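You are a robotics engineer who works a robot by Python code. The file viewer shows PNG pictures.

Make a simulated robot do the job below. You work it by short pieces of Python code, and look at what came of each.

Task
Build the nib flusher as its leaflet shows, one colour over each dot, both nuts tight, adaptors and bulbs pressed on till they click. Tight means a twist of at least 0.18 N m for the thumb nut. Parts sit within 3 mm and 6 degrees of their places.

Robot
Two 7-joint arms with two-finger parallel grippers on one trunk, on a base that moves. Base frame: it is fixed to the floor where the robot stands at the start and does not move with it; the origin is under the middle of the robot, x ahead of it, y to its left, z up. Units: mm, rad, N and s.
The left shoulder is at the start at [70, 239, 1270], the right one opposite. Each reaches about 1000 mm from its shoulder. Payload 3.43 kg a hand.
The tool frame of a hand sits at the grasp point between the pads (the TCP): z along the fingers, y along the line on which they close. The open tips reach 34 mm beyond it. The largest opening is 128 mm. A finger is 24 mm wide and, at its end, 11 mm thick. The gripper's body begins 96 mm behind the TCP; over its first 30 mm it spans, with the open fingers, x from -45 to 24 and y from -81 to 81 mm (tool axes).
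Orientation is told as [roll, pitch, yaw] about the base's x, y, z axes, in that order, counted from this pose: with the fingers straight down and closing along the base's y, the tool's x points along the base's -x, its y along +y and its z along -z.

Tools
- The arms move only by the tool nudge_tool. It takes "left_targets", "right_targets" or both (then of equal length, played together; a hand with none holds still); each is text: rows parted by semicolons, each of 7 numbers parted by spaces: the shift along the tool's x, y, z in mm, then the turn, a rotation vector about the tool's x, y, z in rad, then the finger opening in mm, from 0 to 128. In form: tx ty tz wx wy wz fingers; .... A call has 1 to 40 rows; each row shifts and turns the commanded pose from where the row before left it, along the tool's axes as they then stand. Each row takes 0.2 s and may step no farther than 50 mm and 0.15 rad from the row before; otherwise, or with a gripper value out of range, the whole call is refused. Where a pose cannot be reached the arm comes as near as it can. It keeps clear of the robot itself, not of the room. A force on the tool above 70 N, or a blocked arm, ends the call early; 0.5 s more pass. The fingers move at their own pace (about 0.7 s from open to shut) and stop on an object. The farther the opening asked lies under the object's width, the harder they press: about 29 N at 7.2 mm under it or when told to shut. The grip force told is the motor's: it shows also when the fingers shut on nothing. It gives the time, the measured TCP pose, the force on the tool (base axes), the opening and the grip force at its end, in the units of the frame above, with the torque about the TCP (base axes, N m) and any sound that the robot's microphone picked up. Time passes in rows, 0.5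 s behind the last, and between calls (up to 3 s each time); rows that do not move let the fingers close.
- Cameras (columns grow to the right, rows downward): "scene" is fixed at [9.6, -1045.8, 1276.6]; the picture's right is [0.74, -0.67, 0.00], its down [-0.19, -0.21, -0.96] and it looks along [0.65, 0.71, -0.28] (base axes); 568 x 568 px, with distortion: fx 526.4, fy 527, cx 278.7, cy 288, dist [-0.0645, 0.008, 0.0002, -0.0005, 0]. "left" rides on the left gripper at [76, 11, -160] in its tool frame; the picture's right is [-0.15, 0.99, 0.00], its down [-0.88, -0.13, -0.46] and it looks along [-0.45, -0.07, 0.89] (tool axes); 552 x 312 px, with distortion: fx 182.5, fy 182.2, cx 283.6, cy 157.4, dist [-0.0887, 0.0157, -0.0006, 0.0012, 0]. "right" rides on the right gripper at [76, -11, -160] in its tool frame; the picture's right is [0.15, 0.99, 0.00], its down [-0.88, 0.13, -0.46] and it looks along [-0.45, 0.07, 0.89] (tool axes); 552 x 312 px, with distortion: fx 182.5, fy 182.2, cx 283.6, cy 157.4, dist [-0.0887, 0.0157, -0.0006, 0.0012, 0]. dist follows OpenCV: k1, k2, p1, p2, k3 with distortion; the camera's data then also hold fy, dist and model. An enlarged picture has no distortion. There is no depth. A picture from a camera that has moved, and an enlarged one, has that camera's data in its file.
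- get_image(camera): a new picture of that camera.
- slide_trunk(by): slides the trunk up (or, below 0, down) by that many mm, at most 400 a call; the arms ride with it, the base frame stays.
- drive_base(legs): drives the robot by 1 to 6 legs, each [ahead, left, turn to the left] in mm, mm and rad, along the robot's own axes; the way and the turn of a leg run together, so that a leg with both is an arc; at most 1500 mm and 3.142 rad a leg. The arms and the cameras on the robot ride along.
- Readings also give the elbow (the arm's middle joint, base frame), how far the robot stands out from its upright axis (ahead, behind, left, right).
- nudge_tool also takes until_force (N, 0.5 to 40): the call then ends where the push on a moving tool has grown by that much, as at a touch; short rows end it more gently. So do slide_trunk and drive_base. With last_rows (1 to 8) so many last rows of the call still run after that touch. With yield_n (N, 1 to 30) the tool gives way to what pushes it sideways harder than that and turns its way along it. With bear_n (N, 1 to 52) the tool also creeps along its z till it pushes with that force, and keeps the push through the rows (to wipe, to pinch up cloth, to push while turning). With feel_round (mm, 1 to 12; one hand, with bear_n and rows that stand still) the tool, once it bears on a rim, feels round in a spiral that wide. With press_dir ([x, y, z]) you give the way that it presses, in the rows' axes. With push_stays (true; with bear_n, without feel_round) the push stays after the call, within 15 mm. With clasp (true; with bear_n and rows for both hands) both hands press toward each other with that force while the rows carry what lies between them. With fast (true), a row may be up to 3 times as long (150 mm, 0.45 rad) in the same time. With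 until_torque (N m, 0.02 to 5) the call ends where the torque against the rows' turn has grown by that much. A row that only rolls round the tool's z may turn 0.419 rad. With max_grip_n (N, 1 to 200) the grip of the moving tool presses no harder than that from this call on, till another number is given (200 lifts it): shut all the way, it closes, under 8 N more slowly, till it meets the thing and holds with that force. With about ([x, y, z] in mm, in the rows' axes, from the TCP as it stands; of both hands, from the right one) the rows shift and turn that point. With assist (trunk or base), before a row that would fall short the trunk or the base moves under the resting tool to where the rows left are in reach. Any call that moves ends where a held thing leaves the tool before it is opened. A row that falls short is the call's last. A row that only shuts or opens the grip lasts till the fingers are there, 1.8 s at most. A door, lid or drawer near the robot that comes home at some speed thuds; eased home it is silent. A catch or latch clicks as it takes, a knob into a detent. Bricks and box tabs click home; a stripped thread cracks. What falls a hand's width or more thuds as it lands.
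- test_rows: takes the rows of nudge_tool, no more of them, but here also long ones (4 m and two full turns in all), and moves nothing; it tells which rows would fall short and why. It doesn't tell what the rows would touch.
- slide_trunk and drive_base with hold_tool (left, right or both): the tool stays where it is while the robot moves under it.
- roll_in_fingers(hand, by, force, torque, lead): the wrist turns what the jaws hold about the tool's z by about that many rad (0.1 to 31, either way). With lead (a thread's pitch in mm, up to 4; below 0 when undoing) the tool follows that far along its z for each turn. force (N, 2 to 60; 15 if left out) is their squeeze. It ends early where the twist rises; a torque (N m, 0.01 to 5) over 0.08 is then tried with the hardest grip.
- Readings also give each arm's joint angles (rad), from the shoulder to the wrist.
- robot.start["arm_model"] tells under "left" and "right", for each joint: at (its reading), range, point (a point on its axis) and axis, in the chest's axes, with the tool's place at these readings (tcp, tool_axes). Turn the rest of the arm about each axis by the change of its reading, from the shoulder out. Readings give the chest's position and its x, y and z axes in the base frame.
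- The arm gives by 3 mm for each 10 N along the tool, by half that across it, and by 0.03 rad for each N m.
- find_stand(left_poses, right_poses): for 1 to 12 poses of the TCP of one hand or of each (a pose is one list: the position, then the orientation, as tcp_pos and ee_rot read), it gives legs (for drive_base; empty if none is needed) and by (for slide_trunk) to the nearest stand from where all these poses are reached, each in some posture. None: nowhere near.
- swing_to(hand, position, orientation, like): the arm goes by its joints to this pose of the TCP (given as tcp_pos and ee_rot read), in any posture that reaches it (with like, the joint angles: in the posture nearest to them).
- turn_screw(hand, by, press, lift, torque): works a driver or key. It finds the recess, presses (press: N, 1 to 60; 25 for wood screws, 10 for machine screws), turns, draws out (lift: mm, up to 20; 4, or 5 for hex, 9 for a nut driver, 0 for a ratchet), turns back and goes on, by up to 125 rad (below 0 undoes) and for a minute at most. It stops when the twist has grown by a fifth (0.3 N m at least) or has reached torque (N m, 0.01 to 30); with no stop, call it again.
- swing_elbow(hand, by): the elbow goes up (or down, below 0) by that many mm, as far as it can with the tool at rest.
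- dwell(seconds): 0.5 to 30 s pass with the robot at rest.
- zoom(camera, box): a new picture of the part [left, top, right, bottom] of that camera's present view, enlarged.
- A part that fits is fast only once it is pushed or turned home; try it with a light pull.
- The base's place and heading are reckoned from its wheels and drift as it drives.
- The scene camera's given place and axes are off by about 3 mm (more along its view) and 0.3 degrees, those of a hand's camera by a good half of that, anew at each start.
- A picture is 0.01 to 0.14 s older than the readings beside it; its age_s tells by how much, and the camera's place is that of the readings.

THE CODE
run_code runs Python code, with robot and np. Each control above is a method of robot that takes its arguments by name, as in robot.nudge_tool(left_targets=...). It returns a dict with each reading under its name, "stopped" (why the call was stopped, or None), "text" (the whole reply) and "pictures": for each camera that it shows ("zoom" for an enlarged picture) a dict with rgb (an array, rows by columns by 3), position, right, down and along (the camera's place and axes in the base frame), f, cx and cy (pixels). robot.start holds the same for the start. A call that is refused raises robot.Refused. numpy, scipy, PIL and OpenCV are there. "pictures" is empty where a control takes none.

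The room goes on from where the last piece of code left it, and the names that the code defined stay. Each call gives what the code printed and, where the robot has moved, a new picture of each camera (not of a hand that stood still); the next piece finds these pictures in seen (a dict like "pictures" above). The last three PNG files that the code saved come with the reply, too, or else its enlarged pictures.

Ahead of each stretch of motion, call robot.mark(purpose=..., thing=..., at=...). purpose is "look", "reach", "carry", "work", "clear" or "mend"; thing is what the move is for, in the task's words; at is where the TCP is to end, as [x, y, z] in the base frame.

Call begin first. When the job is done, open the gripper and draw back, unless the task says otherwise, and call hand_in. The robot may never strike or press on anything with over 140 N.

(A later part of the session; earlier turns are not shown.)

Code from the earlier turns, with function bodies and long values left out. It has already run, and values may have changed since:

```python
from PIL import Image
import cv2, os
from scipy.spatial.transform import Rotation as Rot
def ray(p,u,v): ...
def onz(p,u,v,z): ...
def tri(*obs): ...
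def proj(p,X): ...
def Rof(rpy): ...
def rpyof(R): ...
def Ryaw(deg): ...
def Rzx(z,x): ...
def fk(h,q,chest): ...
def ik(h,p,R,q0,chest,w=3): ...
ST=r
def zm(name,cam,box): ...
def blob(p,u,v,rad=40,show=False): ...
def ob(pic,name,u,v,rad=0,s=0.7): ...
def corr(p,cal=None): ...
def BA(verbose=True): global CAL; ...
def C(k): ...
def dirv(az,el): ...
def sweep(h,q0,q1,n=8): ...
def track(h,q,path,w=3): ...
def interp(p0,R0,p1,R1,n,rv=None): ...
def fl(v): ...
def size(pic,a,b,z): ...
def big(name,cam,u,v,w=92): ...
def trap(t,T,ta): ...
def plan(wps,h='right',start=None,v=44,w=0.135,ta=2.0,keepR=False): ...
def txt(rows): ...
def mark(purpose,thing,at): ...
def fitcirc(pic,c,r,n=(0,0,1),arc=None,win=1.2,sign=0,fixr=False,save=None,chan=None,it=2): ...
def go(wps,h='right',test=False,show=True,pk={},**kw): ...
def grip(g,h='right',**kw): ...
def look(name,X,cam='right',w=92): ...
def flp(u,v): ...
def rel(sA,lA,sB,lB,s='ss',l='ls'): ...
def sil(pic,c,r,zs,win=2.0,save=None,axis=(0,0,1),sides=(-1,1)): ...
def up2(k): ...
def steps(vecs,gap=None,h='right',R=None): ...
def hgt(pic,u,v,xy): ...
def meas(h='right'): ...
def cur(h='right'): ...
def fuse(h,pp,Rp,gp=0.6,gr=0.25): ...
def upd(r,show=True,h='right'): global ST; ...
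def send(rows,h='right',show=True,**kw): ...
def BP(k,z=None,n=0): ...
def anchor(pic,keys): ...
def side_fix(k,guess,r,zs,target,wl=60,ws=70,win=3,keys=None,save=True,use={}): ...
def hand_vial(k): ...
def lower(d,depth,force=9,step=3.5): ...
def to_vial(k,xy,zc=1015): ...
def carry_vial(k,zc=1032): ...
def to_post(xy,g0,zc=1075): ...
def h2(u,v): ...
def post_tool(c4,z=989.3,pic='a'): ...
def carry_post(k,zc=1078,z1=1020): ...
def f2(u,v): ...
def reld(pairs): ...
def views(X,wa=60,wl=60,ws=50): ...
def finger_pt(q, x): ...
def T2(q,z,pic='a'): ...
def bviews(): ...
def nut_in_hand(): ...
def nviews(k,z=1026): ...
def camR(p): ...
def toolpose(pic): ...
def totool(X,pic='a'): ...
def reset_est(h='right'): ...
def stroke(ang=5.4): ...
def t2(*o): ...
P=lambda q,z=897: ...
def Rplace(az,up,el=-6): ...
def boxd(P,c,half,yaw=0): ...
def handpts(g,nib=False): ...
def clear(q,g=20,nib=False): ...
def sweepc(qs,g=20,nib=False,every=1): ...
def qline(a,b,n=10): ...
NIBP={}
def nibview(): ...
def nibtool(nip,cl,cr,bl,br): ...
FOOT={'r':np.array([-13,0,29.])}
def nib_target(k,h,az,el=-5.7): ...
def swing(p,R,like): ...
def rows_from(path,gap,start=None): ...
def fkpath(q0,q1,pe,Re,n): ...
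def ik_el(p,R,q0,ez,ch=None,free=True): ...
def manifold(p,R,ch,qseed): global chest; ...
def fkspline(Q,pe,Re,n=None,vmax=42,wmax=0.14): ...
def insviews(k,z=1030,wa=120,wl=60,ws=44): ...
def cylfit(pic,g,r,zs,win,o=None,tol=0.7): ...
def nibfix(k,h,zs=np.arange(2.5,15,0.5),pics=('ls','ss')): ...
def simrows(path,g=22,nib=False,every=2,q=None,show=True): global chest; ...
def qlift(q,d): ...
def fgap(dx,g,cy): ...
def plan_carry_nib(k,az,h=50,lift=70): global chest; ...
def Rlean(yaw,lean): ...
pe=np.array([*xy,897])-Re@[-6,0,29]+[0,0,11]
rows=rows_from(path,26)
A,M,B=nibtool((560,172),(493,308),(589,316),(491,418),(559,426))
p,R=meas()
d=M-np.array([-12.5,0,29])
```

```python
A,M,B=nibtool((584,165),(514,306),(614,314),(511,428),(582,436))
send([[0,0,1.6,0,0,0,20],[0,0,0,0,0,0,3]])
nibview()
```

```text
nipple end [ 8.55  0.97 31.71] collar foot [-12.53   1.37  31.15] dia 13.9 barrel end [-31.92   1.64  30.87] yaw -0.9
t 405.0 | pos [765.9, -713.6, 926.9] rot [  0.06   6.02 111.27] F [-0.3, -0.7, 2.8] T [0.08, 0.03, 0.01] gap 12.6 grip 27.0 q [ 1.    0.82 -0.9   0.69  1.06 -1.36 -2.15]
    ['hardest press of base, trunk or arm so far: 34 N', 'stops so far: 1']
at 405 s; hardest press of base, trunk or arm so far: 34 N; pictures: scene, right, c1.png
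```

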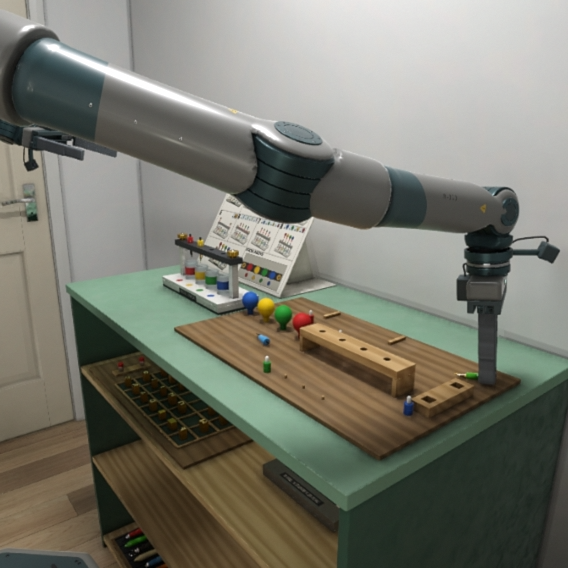

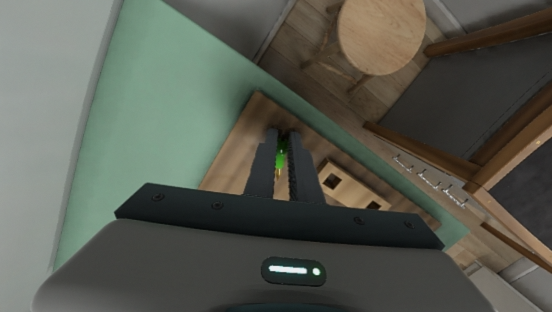

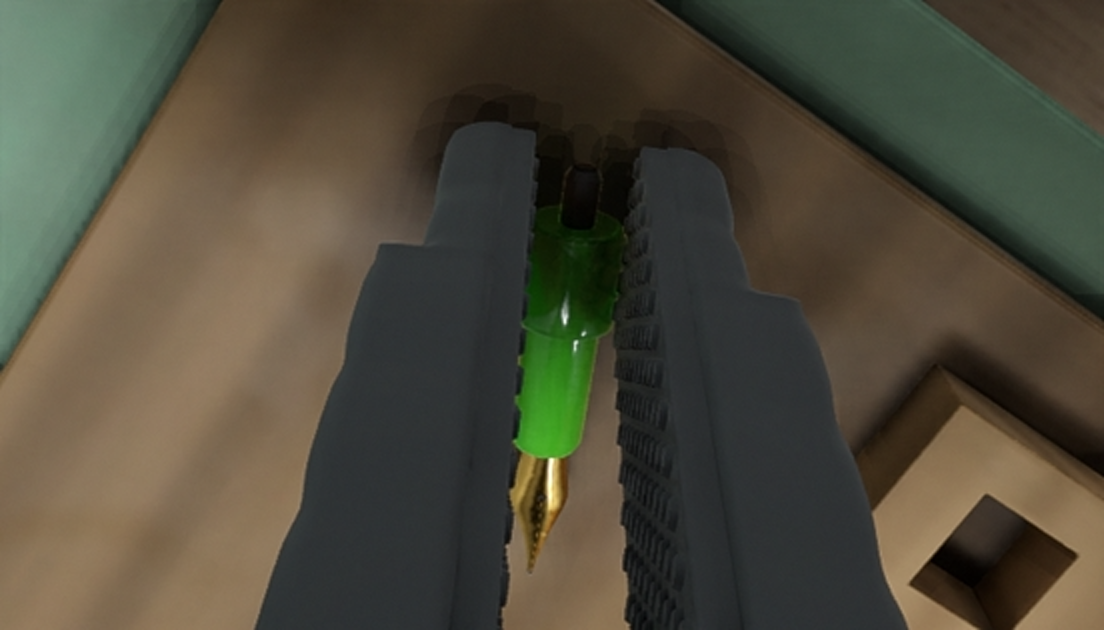

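```python
FOOT['g']=np.array([-12.5,0,29.5]); EL={'r':-5.7,'y':-5.7,'g':0.35,'b':-5.7}
def nib_target(k,h,az,el=None):
    R=Rplace(az,True,EL[k] if el is None else el); return BP(k,1003+h)-R@FOOT[k],R
rows,t=plan_carry_nib('g',10)
```

```text
[array([0.1, 0.1, 9. ]), array([ 0. ,  0.1, 36. ]), array([ 0.1,  0.5, 75.3]), array([  0.7,   7.2, 114.3])] [array([  9.9, -46.6,  88.1]), array([ -6.2, -15.7,  70. ]), array([-5.2, -0.2, 35.4]), array([ 0.3, -0.1,  9. ]), array([-0., -0.,  0.])]
[ 765. -714.  962.] elbow [ 436. -592. 1242.] q [ 1.02  0.85 -0.89  0.74  1.07 -1.42 -2.14] table 32 {}
[ 768. -690. 1076.] elbow [ 425. -616. 1283.] q [ 1.13  0.93 -0.93  1.05  1.01 -1.65 -2.04] rack 133 {}
[ 790. -610. 1132.] elbow [ 442. -605. 1291.] q [ 1.19  0.9  -1.07  1.41  0.77 -1.79 -1.96] rack 175 {}
[ 811. -502. 1154.] elbow [ 468. -576. 1280.] q [ 1.21  0.81 -1.22  1.69  0.49 -1.85 -1.89] small 198 {}
[ 811. -383. 1163.] elbow [ 492. -542. 1263.] q [ 1.2   0.71 -1.36  1.91  0.22 -1.87 -1.83] asm 161 {}
[ 785. -268. 1166.] elbow [ 509. -506. 1240.] q [ 1.17  0.61 -1.49  2.08 -0.04 -1.87 -1.78] asm 108 {}
[ 737. -159. 1164.] elbow [ 518. -466. 1210.] q [ 1.12  0.5  -1.62  2.19 -0.31 -1.83 -1.71] asm 91 {}
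[ 681.  -61. 1135.] elbow [ 513. -423. 1165.] q [ 1.02  0.4  -1.76  2.18 -0.62 -1.71 -1.57] asm 56 {}
[ 687.  -45. 1065.] elbow [ 496. -414. 1135.] q [ 0.95  0.37 -1.83  2.   -0.74 -1.6  -1.42] asm -13 {}
rows 26 ik err 0.0 max joint step 0.13 min limit margin 0.13
every row is in reach
at 405 s; hardest press of base, trunk or arm so far: 34 N; pictures: scene
```

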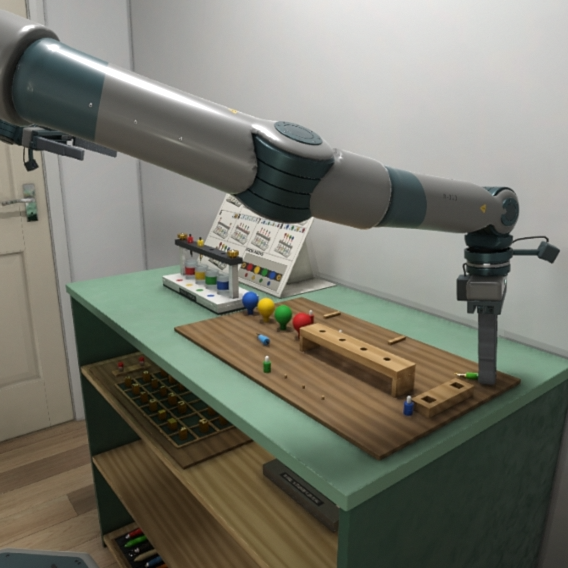

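```python
mark('carry','green nib',nib_target('g',0,10)[0])
send(rows)
print(cur()[0]-nib_target('g',50,10)[0], ST['right_elbow'])
insviews('g',1030)
d,ln=nibfix('g',50)
```

```text
t 411.4 | pos [687.8, -45.0, 1062.8] rot [111.33  89.67 -58.67] F [-1.0, -0.3, 0.2] T [0.0, 0.04, -0.03] gap 12.5 grip 27.3 q [ 0.96  0.37 -1.84  2.01 -0.73 -1.61 -1.43]
    ['hardest press of base, trunk or arm so far: 34 N', 'stops so far: 1']
[ 0.57 -0.08 -1.76] [498.3, -414.5, 1137.2]
ls hole [ 715.87  -39.5  1003.  ] off -0.2 lean deg -0.49 n 24
ss hole [ 717.6  -48.  1003. ] off 2.28 lean deg 0.22 n 3
move [-1.39  1.99] top leans toward [0.43 0.23]
at 411 s; hardest press of base, trunk or arm so far: 34 N; pictures: scene, right, c2.png, c3.png, side.png
```

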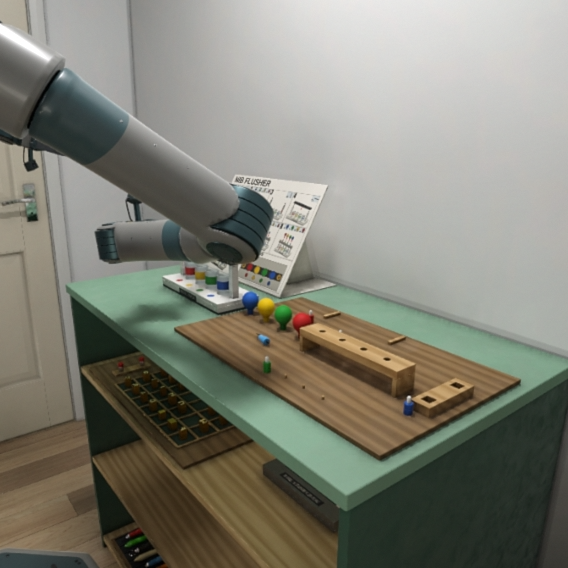

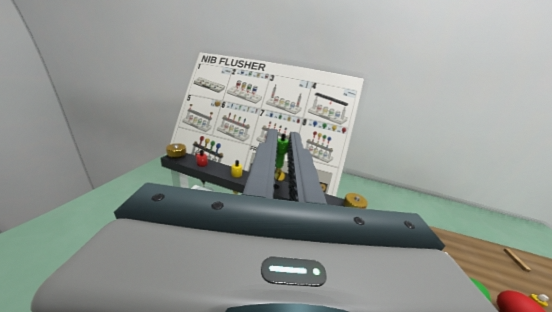

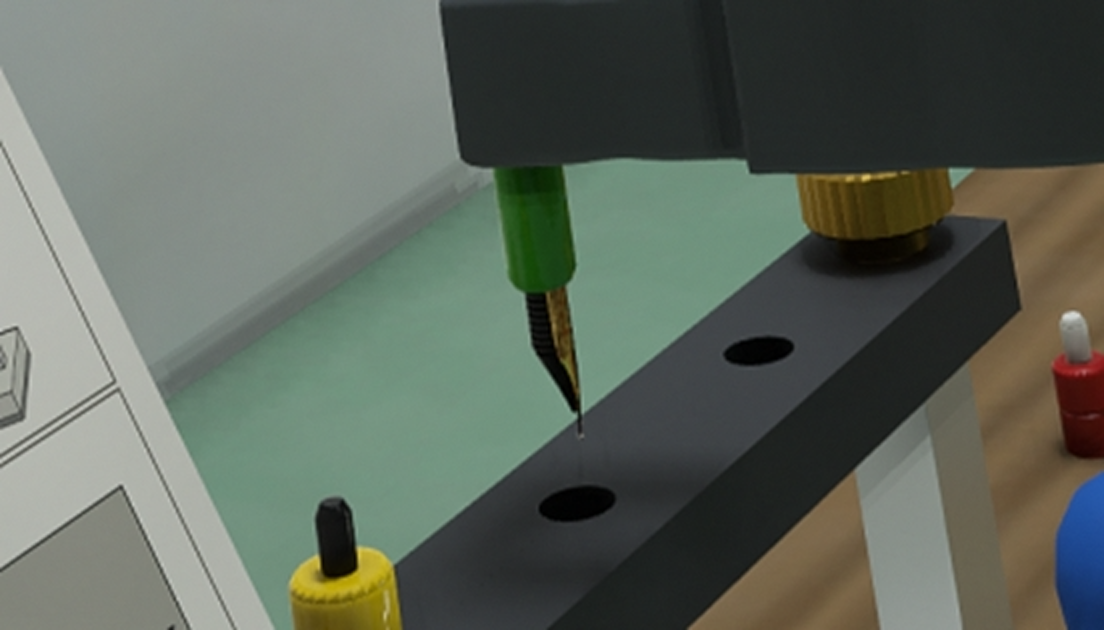

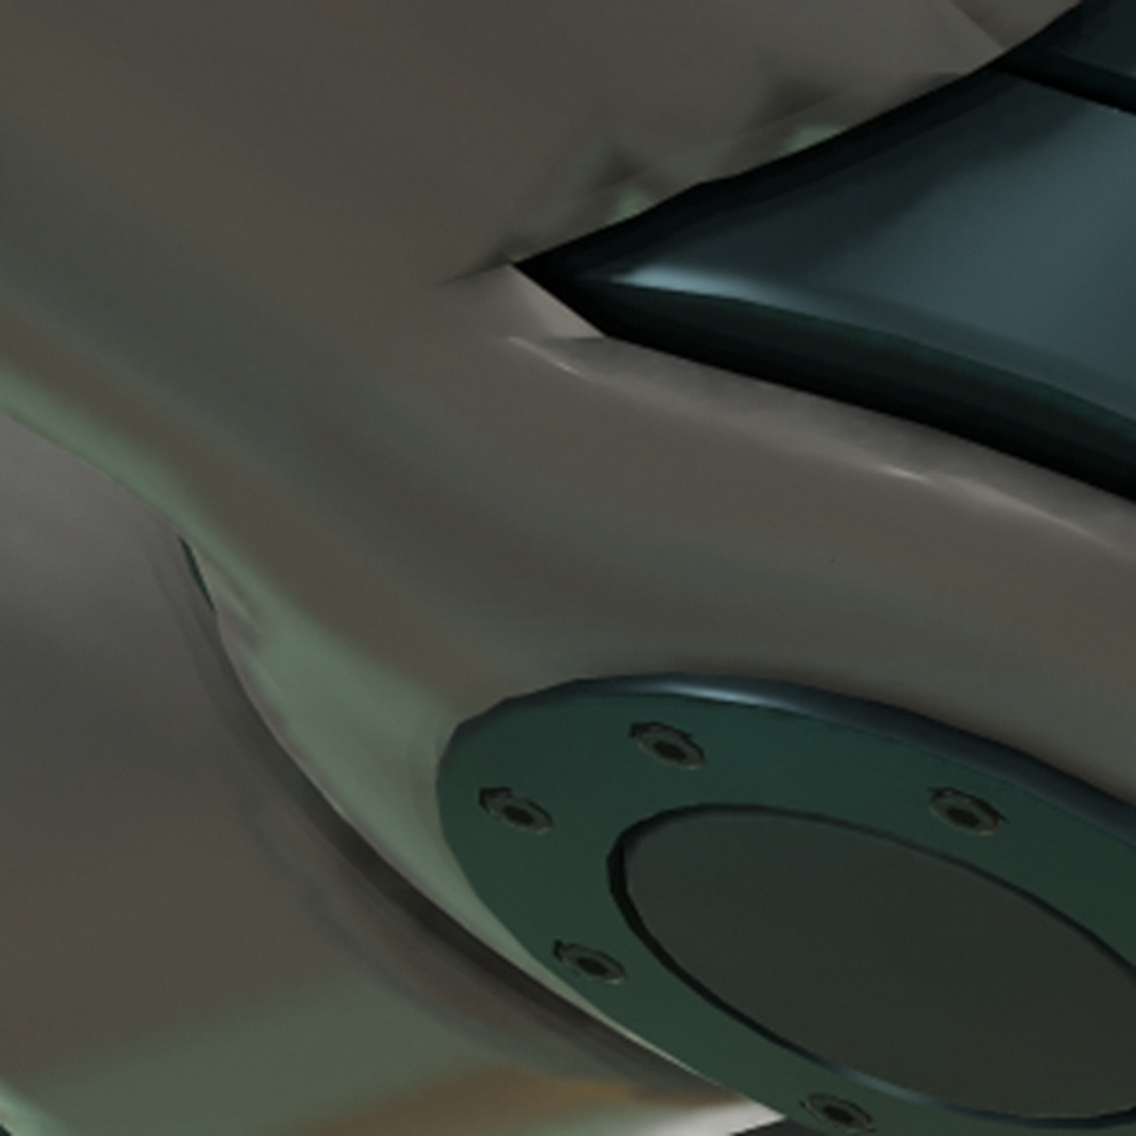

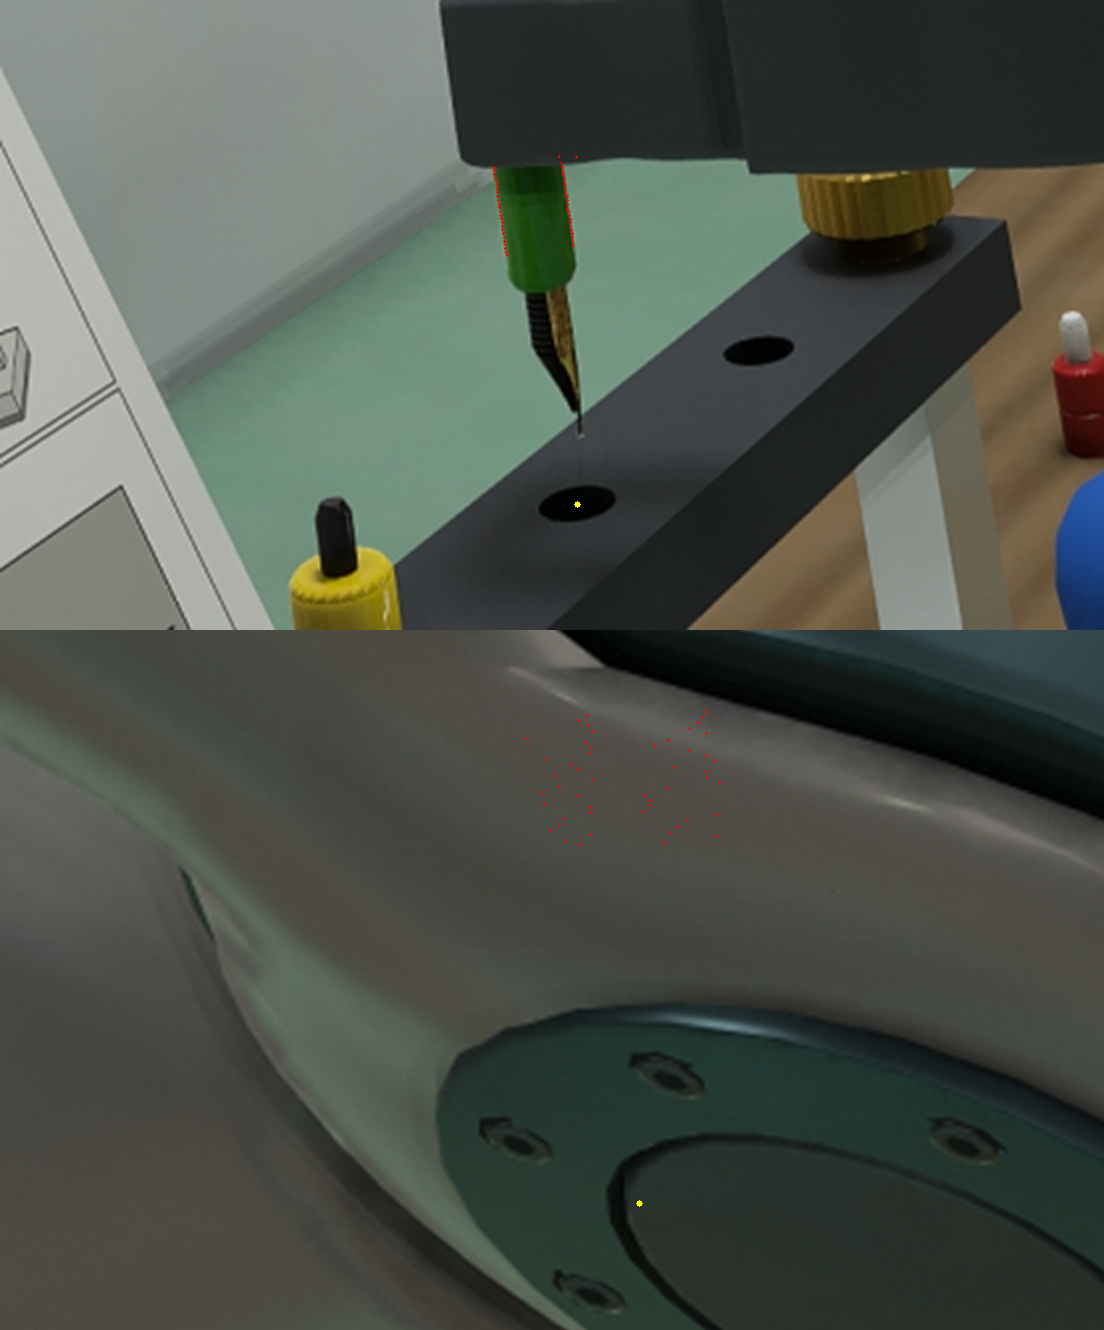

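```python
look('a',BP('g',1025),w=100); o=up2('a')
for z in (1003,1013,1023,1033,1043,1053):
    u,v=proj(C('a'),BP('g',z)); cv2.circle(o,(int(2*u+.5),int(2*v+.5)),2,(255,0,255),-1)
Image.fromarray(o).save('c1.png')
```

```text
at 411 s; hardest press of base, trunk or arm so far: 34 N; pictures: c1.png
```

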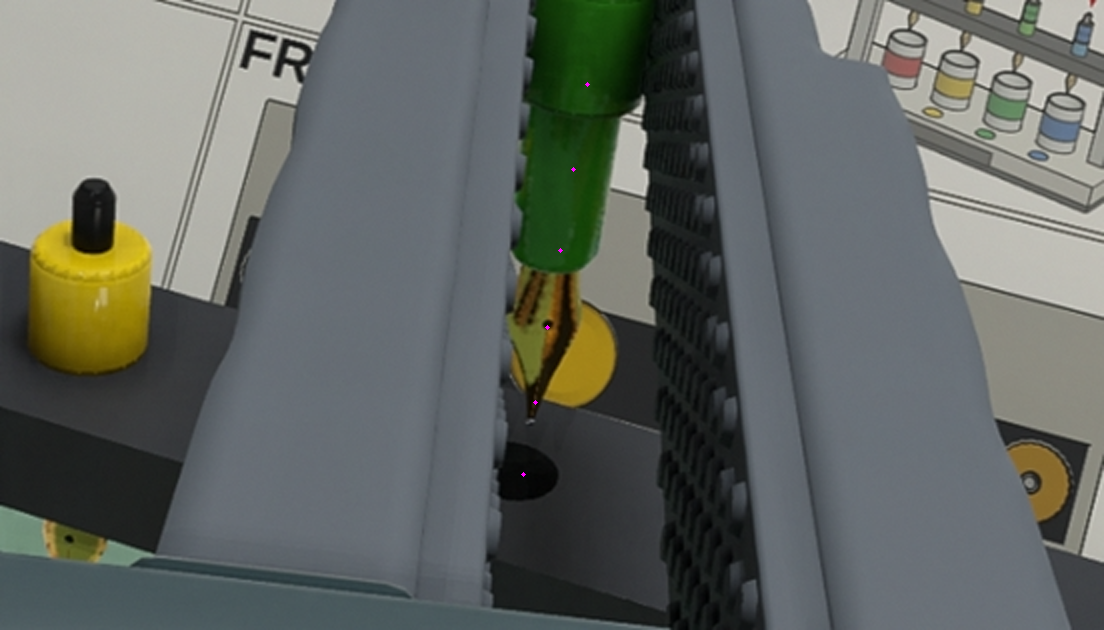

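```python
send(steps([[0,0,-4],[0,0,-6],[0,0,-8],[0,0,-8]]),until_force=3)
def insv2(k,z,wa=80,wl=40):
    look('a',BP(k,z+3),w=wa); look('ls',BP(k,z),'left',wl)
    Image.fromarray(up2('a')).save('c1.png'); Image.fromarray(up2('ls')[::-1,::-1]).save('c2.png')
insv2('g',1015)
```

```text
t 413.1 | pos [686.7, -45.1, 1037.1] rot [112.76  89.67 -57.3 ] F [1.2, 0.1, -0.7] T [0.01, 0.04, -0.02] gap 12.5 grip 27.0 q [ 0.92  0.36 -1.85  1.96 -0.77 -1.58 -1.39]
    ['hardest press of base, trunk or arm so far: 34 N', 'stops so far: 1']
at 413 s; hardest press of base, trunk or arm so far: 34 N; pictures: scene, right, c1.png, c2.png
```

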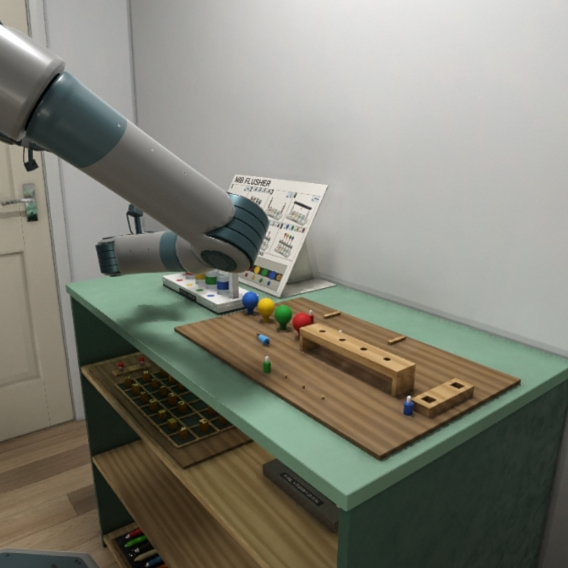

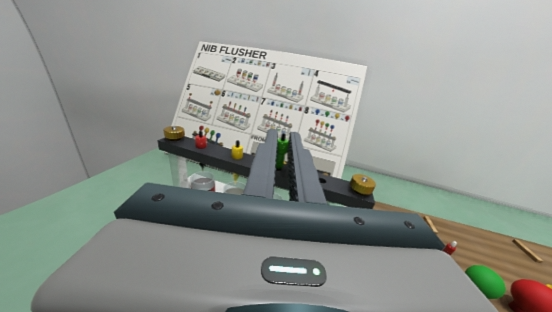

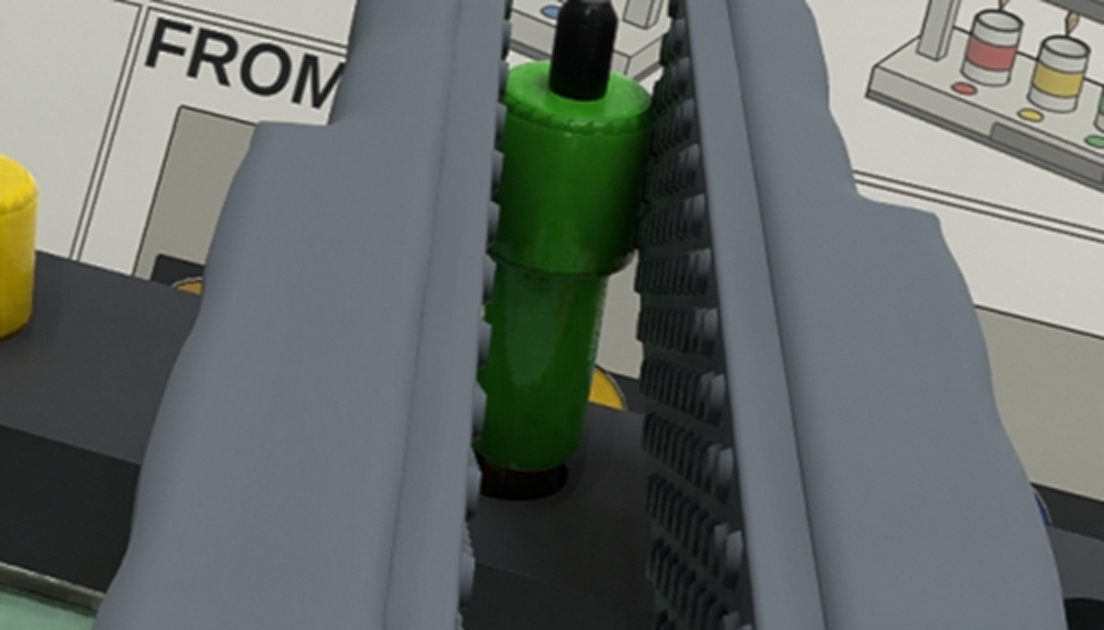

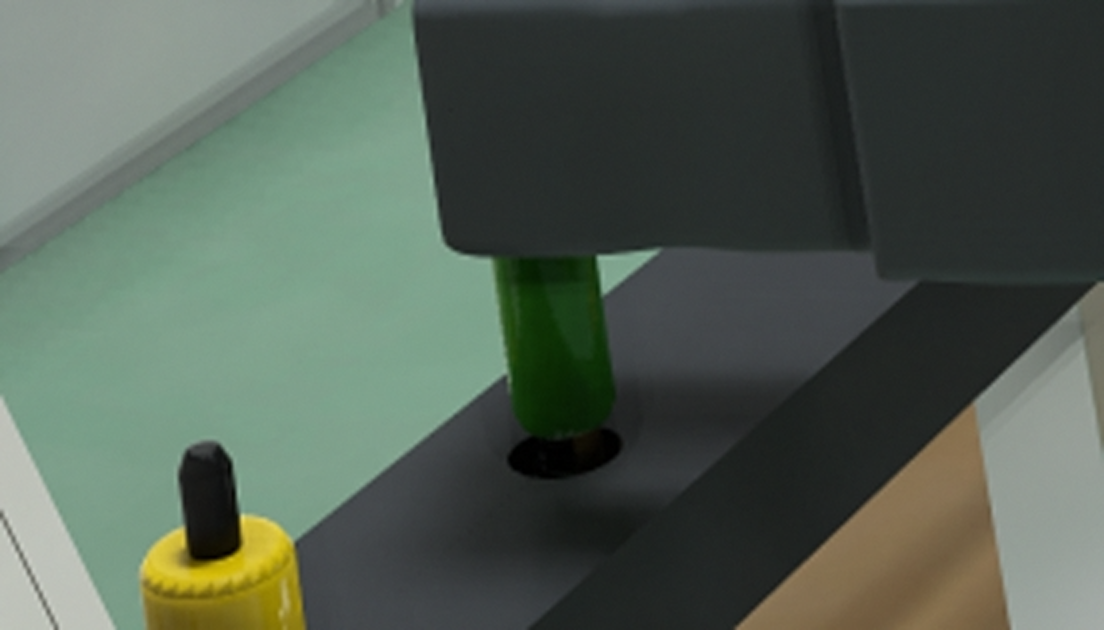

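```python
send(steps([[0,0.8,-1.5],[0,0,-3],[0,0,-4],[0,0,-5],[0,0,-4],[0,0,-3]]),until_force=4)
insv2('g',1010)
```

```text
t 414.7 | pos [688.4, -43.4, 1017.4] rot [112.76  89.67 -57.18] F [-0.5, 0.1, -0.8] T [-0.05, 0.01, 0.02] gap 12.5 grip 26.6 q [ 0.9   0.35 -1.87  1.9  -0.79 -1.57 -1.35]
    ['hardest press of base, trunk or arm so far: 34 N', 'stops so far: 1']
at 415 s; hardest press of base, trunk or arm so far: 34 N; pictures: scene, right, c1.png, c2.png
```

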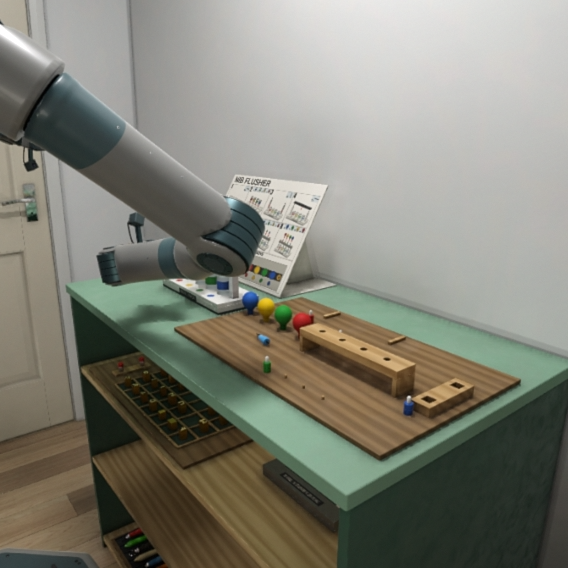

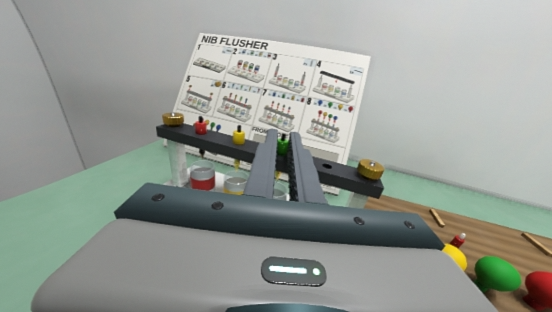

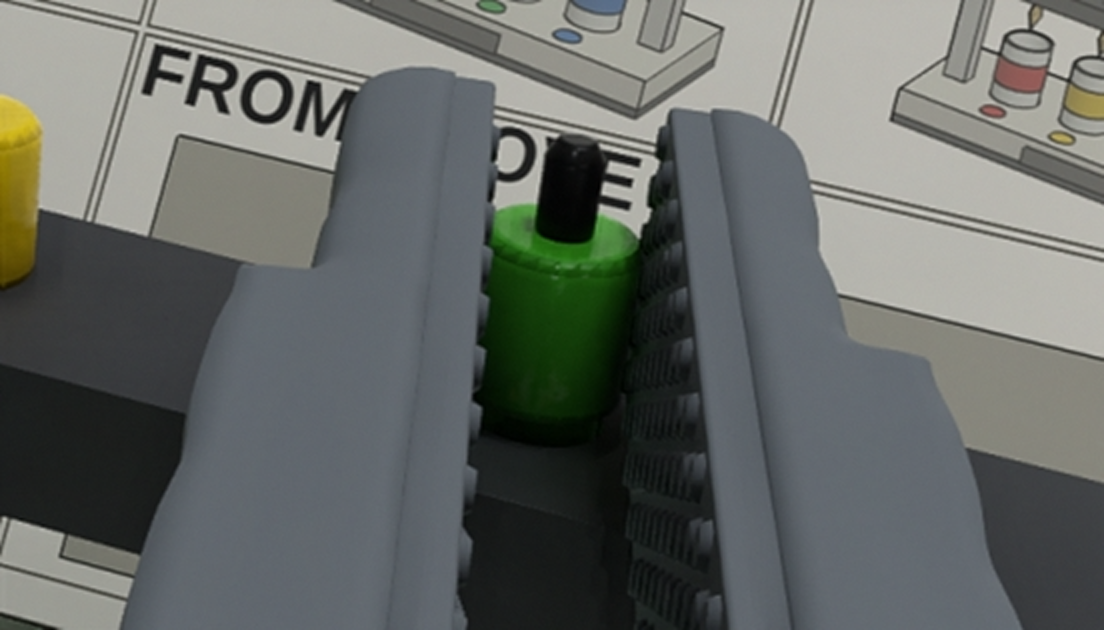

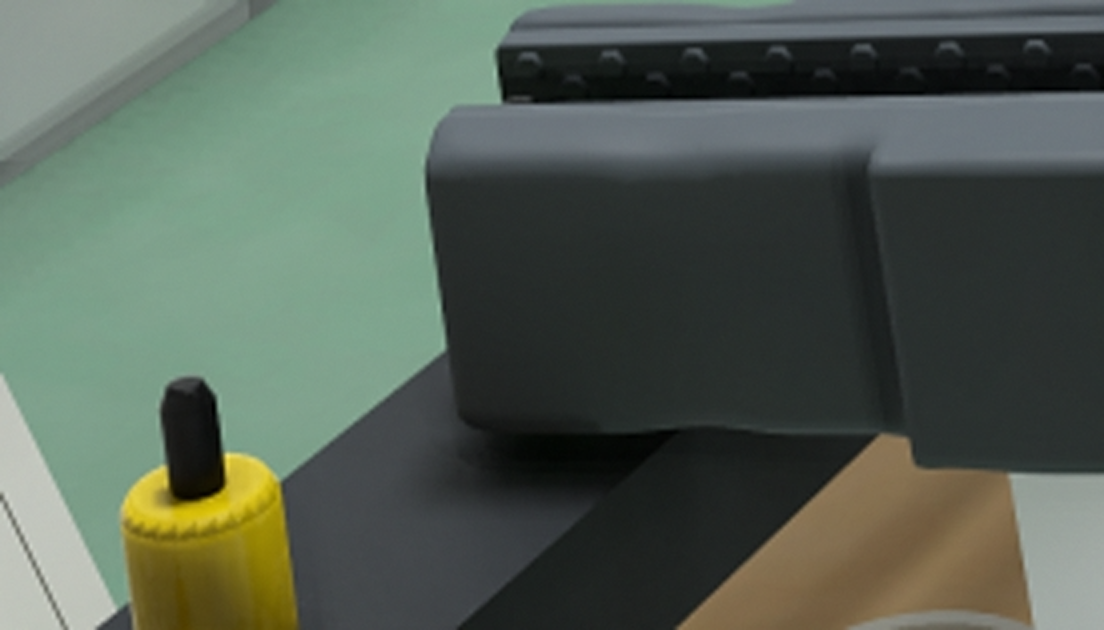

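```python
mark('clear','green nib',cur()[0])
grip(23)
insv2('g',1008)
chest=np.array(ST['chest position']); q0=np.array(ST['right_joint angles'])
xy,yaw=NIBP['b']; Re=Ryaw(yaw); pe=np.array([*xy,897])-Re@[-12,0,29]+[0,0,11]
qe,e=ik('right',pe,Re,np.array([1.2,0.8,-1.4,1.7,1.2,-1.6,-0.6]),chest); print(qe,e)
qe1=qlift(qe,[0,0,25]); qe2=qlift(qe1,[3,15,35])
qa=qlift(q0,[-15,-3,8]); qb=qlift(qa,[-28,-10,16])
path,_=fkspline([q0,qa,qb,qe2,qe1,qe],pe,Re,vmax=44)
p,R=cur(); print([(w[0]-p).round(1) for w in path[:5]],[(w[0]-pe).round(1) for w in path[-5:]])
qs=simrows(path,26,False,every=2)
rows=rows_from(path,26); rows[:3,6]=[23,23,24]
print(len(rows),robot.test_rows(right_targets=txt(rows))['text'])
```

```text
t 415.2 | pos [688.9, -43.0, 1016.9] rot [177.04  89.61   6.99] F [0.0, -0.7, 0.9] T [0.01, 0.0, 0.03] gap 22.8 grip 0.0 q [ 0.9   0.35 -1.87  1.89 -0.8  -1.57 -1.34]
    ['hardest press of base, trunk or arm so far: 34 N', 'stops so far: 1']
[ 0.99  0.99 -1.39  1.95  1.17 -1.4  -0.28] 0.02655174781225919
[array([-8.4, -1.5,  4.5]), array([-32.9,  -8.2,  18. ]), array([-61.7, -29.7,  38.4]), array([-69. , -62.3,  50.5]), array([-64.5, -88.8,  53. ])] [array([  6.3,  41.8, 107.5]), array([ 4.4, 23.2, 74.7]), array([ 0.9,  3.6, 37.8]), array([-0. , -0.7,  9.6]), array([0., 0., 0.])]
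[ 655.  -52. 1035.] elbow [ 479. -416. 1116.] q [ 0.89  0.38 -1.89  2.01 -0.82 -1.64 -1.4 ] asm 2 {}
[ 619. -106. 1067.] elbow [ 464. -456. 1121.] q [ 0.87  0.48 -1.83  2.26 -0.73 -1.77 -1.45] asm 42 {}
[ 631. -156. 1069.] elbow [ 454. -486. 1131.] q [ 0.86  0.56 -1.67  2.35 -0.47 -1.82 -1.37] asm 38 {}
[ 642. -198. 1066.] elbow [ 445. -504. 1137.] q [ 0.84  0.61 -1.49  2.37 -0.21 -1.87 -1.27] asm 34 {}
[ 647. -234. 1063.] elbow [ 439. -515. 1139.] q [ 0.82  0.64 -1.31  2.36  0.03 -1.93 -1.17] asm 65 {}
[ 644. -264. 1063.] elbow [ 436. -522. 1143.] q [ 0.81  0.65 -1.15  2.34  0.27 -2.01 -1.03] bulbs 82 {}
[ 637. -287. 1064.] elbow [ 449. -542. 1183.] q [ 0.92  0.71 -1.17  2.3   0.57 -2.01 -0.75] bulbs 86 {}
[ 626. -304. 1065.] elbow [ 445. -555. 1194.] q [ 0.93  0.74 -1.09  2.25  0.8  -2.01 -0.57] bulbs 93 {}
[ 616. -316. 1063.] elbow [ 433. -565. 1191.] q [ 0.89  0.77 -0.96  2.18  0.98 -2.   -0.43] bulbs 90 {}
[ 609. -331. 1044.] elbow [ 409. -580. 1182.] q [ 0.82  0.81 -0.86  2.1   1.12 -1.93 -0.32] bulbs 73 {}
[ 603. -370.  975.] elbow [ 363. -604. 1169.] q [ 0.67  0.89 -0.84  1.99  1.08 -1.74 -0.39] bulbs 31 {'table': 49, 'rack': 35}
[ 602. -373.  937.] elbow [ 353. -601. 1157.] q [ 0.62  0.88 -0.86  1.95  1.03 -1.67 -0.42] table 11 {'bulbs': 26, 'rack': 30}
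rows 24 ik err 0.02 max joint step 0.17 min limit margin 0.0
24 every row is in reach
at 415 s; hardest press of base, trunk or arm so far: 34 N; pictures: scene, right, c1.png, c2.png
```

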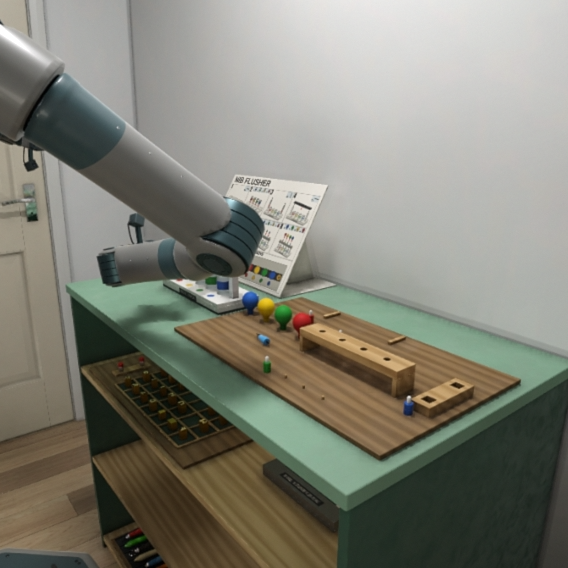

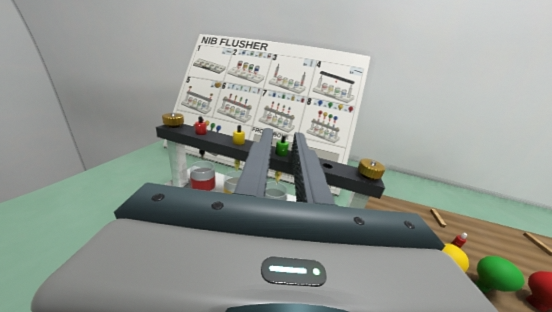

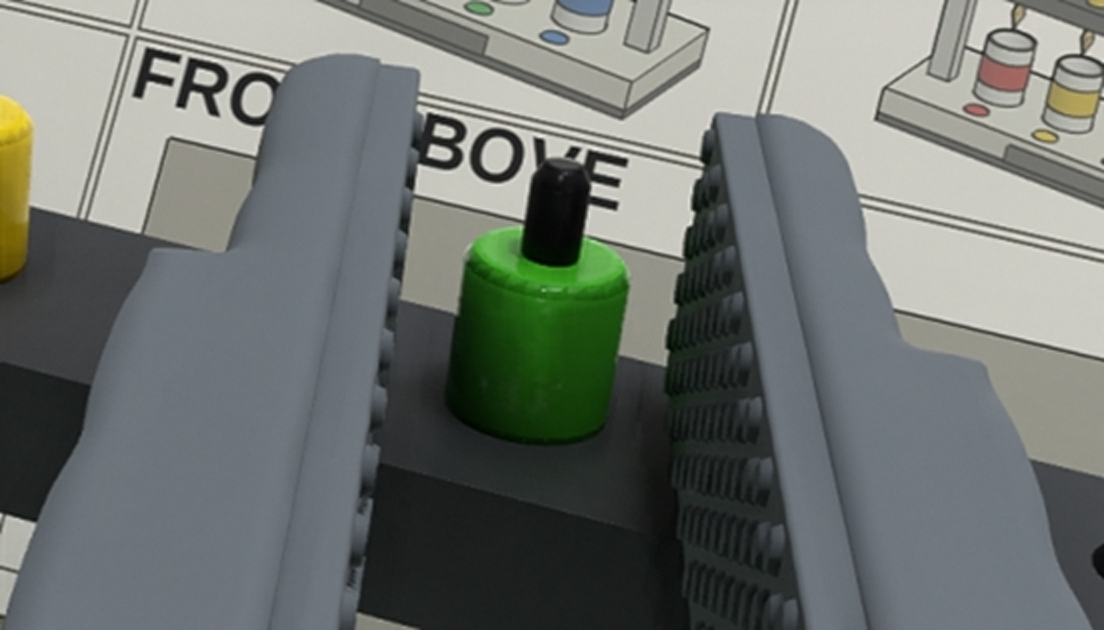

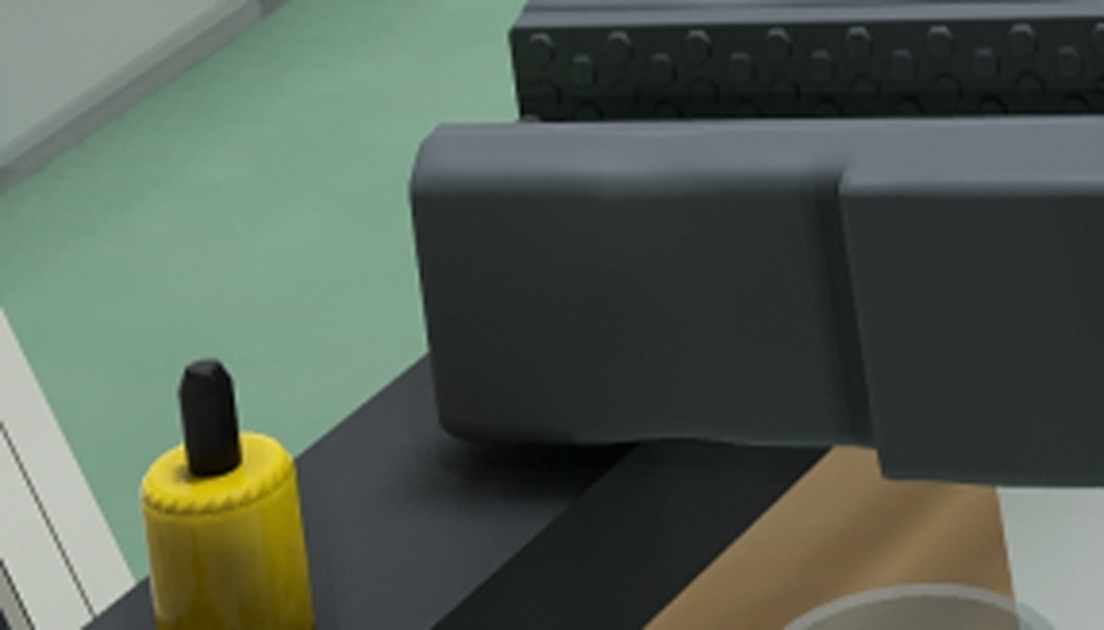

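```python
pe=np.array([*xy,937.])
qe,e=ik('right',pe,Re,np.array([0.7,0.88,-0.95,1.95,1.05,-1.6,-0.4]),chest); print(qe,e)
qe1=qlift(qe,[0,0,20]); qe2=qlift(qe1,[0,10,22])
qa=qlift(q0,[-15,-3,8]); qb=qlift(qa,[-28,-10,12])
qm=(qb+qe2)/2; f=fk('right',qm,chest); print(f[0]); qm=qlift(qm,np.array([630,-215,1030])-f[0])
path,_=fkspline([q0,qa,qb,qm,qe2,qe1,qe],pe,Re,vmax=44)
p,R=cur(); print([(w[0]-p).round(1) for w in path[:5]],[(w[0]-pe).round(1) for w in path[-5:]])
qs=simrows(path,26,False,every=2)
rows=rows_from(path,26); rows[:3,6]=[23,23,24]
print(len(rows),robot.test_rows(right_targets=txt(rows))['text'])
```

```text
[ 0.69  0.89 -0.96  1.94  1.05 -1.63 -0.38] 0.0016170812824482152
[ 687.31 -259.42  939.68]
[array([-8.6, -1.5,  4.7]), array([-34.6,  -9.2,  16.6]), array([-68.9, -29.9,  31.9]), array([-83.1, -56.4,  38.1]), array([-81.5, -75.4,  35.3])] [array([-0.2, 55.1, 91.6]), array([-0.8, 32.5, 73. ]), array([ 0.1,  7.5, 37.9]), array([ 0.1, -0.6,  9.9]), array([0., 0., 0.])]
[ 680.  -45. 1022.] elbow [ 484. -408. 1117.] q [ 0.9   0.36 -1.87  1.92 -0.8  -1.58 -1.35] asm -14 {}
[ 619.  -73. 1049.] elbow [ 468. -433. 1112.] q [ 0.87  0.42 -1.9   2.14 -0.84 -1.72 -1.45] asm 37 {}
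[ 607. -119. 1052.] elbow [ 451. -459. 1109.] q [ 0.82  0.49 -1.78  2.3  -0.65 -1.81 -1.4 ] asm 49 {}
[ 619. -151. 1042.] elbow [ 442. -468. 1106.] q [ 0.79  0.51 -1.6   2.32 -0.41 -1.87 -1.31] asm 35 {}
[ 628. -180. 1033.] elbow [ 436. -469. 1100.] q [ 0.75  0.52 -1.42  2.31 -0.2  -1.95 -1.21] asm 26 {'bulbs': 63}
[ 631. -207. 1029.] elbow [ 368. -425. 1027.] q [ 0.47  0.39 -0.94  2.29 -0.21 -2.01 -1.45] asm 44 {'bulbs': 59}
[ 629. -232. 1029.] elbow [ 297. -274.  971.] q [ 0.24  0.   -0.41  2.26 -0.47 -2.01 -1.91] bulbs 62 {'asm': 69}
[ 621. -256. 1032.] elbow [ 302. -153.  995.] q [ 0.26 -0.31 -0.07  2.23 -0.69 -2.01 -2.16] bulbs 63 {}
[ 619. -284. 1018.] elbow [ 324. -123. 1015.] q [ 0.32 -0.4   0.13  2.18 -0.74 -2.01 -2.14] bulbs 49 {}
[ 625. -321.  992.] elbow [ 350. -129. 1025.] q [ 0.4  -0.4   0.33  2.09 -0.71 -2.01 -2.05] bulbs 20 {'table': 60}
[ 622. -370.  953.] elbow [ 399. -137. 1051.] q [ 0.55 -0.4   0.67  1.94 -0.74 -2.01 -2.12] bulbs 11 {'table': 26, 'rack': 30}
[ 610. -366.  931.] elbow [ 388. -138. 1043.] q [ 0.52 -0.4   0.69  1.93 -0.7  -2.01 -2.11] table 5 {'bulbs': 19, 'rack': 35}
rows 23 ik err 61.25 max joint step 0.38 min limit margin 0.0
23 every row is in reach
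at 415 s; hardest press of base, trunk or arm so far: 34 N; pictures: scene
```

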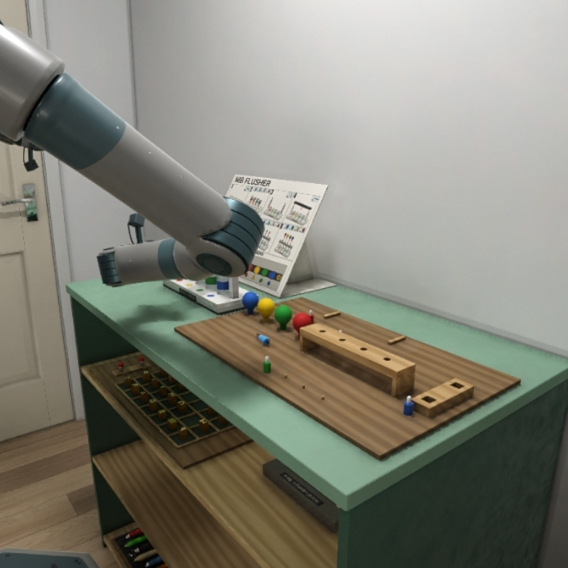

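```python
import time
def jac(q):
    p,R,pts,ax=fk('right',q,chest); return p,R,np.vstack([np.cross(ax,p-pts).T,300*ax.T])
def ftrack(q,path,sub=2):
    """min-norm tracking without limits, relative to the model's own start pose"""
    p0,R0=cur(); a=fk('right',q,chest); dp=a[0]-p0; dR=a[1]@R0.T; out=[]; q=q.copy()
    for w in path:
        for it in range(sub+1):
            p,R,J=jac(q); e=np.r_[w[0]+dp-p,300*Rot.from_matrix(dR@w[1]@R.T).as_rotvec()]
            if it<sub: e=e/(sub-it)
            q=q+J.T@np.linalg.solve(J@J.T+4*np.eye(6),e)
        out.append(q.copy())
    return np.array(out)
qe,e=ik('right',pe,Re,np.array([0.9,0.95,-1.3,1.95,1.15,-1.5,-0.3]),chest); print(qe,e)
qe1=qlift(qe,[0,0,20]); qe2=qlift(qe1,[0,10,25])
qa=qlift(q0,[-15,-3,10]); qb=qlift(qa,[-25,-10,20])
t0=time.time()
for P in ([640,-220,1060],[660,-230,1060],[680,-240,1060],[680,-240,1040],[700,-250,1050]):
  for fr in (0.3,0.5):
    qm=qb+(qe2-qb)*fr; f=fk('right',qm,chest); qm=qlift(qm,np.array(P)-f[0])
    path,_=fkspline([q0,qa,qb,qm,qe2,qe1,qe],pe,Re,vmax=44); qs=ftrack(q0,path)
    cl=[min(clear(q,26)[0].values()) for q in qs[2:-3]]
    print(P,fr,len(path),'j6min',qs[:,5].min().round(2),'j4max',qs[:,3].max().round(2),'clear',np.round(min(cl)),'end',qs[-1].round(2))
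print(time.time()-t0)
```

```text
[ 0.91  0.95 -1.28  1.94  1.14 -1.47 -0.29] 0.0011502985573929373
[640, -220, 1060] 0.3 23 j6min -2.15 j4max 2.4 clear 30.0 end [ 0.45  0.72 -0.57  1.96  0.88 -1.87 -0.53]
[640, -220, 1060] 0.5 23 j6min -2.35 j4max 2.37 clear 31.0 end [ 0.33  0.49 -0.27  1.96  0.64 -2.08 -0.77]
[660, -230, 1060] 0.3 24 j6min -2.06 j4max 2.35 clear 24.0 end [ 0.51  0.78 -0.68  1.96  0.94 -1.8  -0.47]
[660, -230, 1060] 0.5 23 j6min -2.28 j4max 2.34 clear 29.0 end [ 0.36  0.55 -0.34  1.96  0.71 -2.04 -0.7 ]
[680, -240, 1060] 0.3 24 j6min -1.98 j4max 2.31 clear 24.0 end [ 0.57  0.82 -0.77  1.96  0.98 -1.74 -0.43]
[680, -240, 1060] 0.5 23 j6min -2.22 j4max 2.31 clear 29.0 end [ 0.38  0.61 -0.41  1.96  0.77 -1.98 -0.64]
[680, -240, 1040] 0.3 24 j6min -1.96 j4max 2.27 clear 10.0 end [ 0.59  0.83 -0.8   1.96  0.99 -1.72 -0.42]
[680, -240, 1040] 0.5 23 j6min -2.19 j4max 2.28 clear 14.0 end [ 0.4   0.64 -0.45  1.96  0.8  -1.96 -0.61]
[700, -250, 1050] 0.3 24 j6min -1.9 j4max 2.25 clear 17.0 end [ 0.63  0.86 -0.87  1.96  1.02 -1.68 -0.39]
[700, -250, 1050] 0.5 24 j6min -2.14 j4max 2.27 clear 22.0 end [ 0.42  0.68 -0.5   1.96  0.84 -1.92 -0.58]
2.794541120529175
at 415 s; hardest press of base, trunk or arm so far: 34 N; pictures: none, as the robot has not moved
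```

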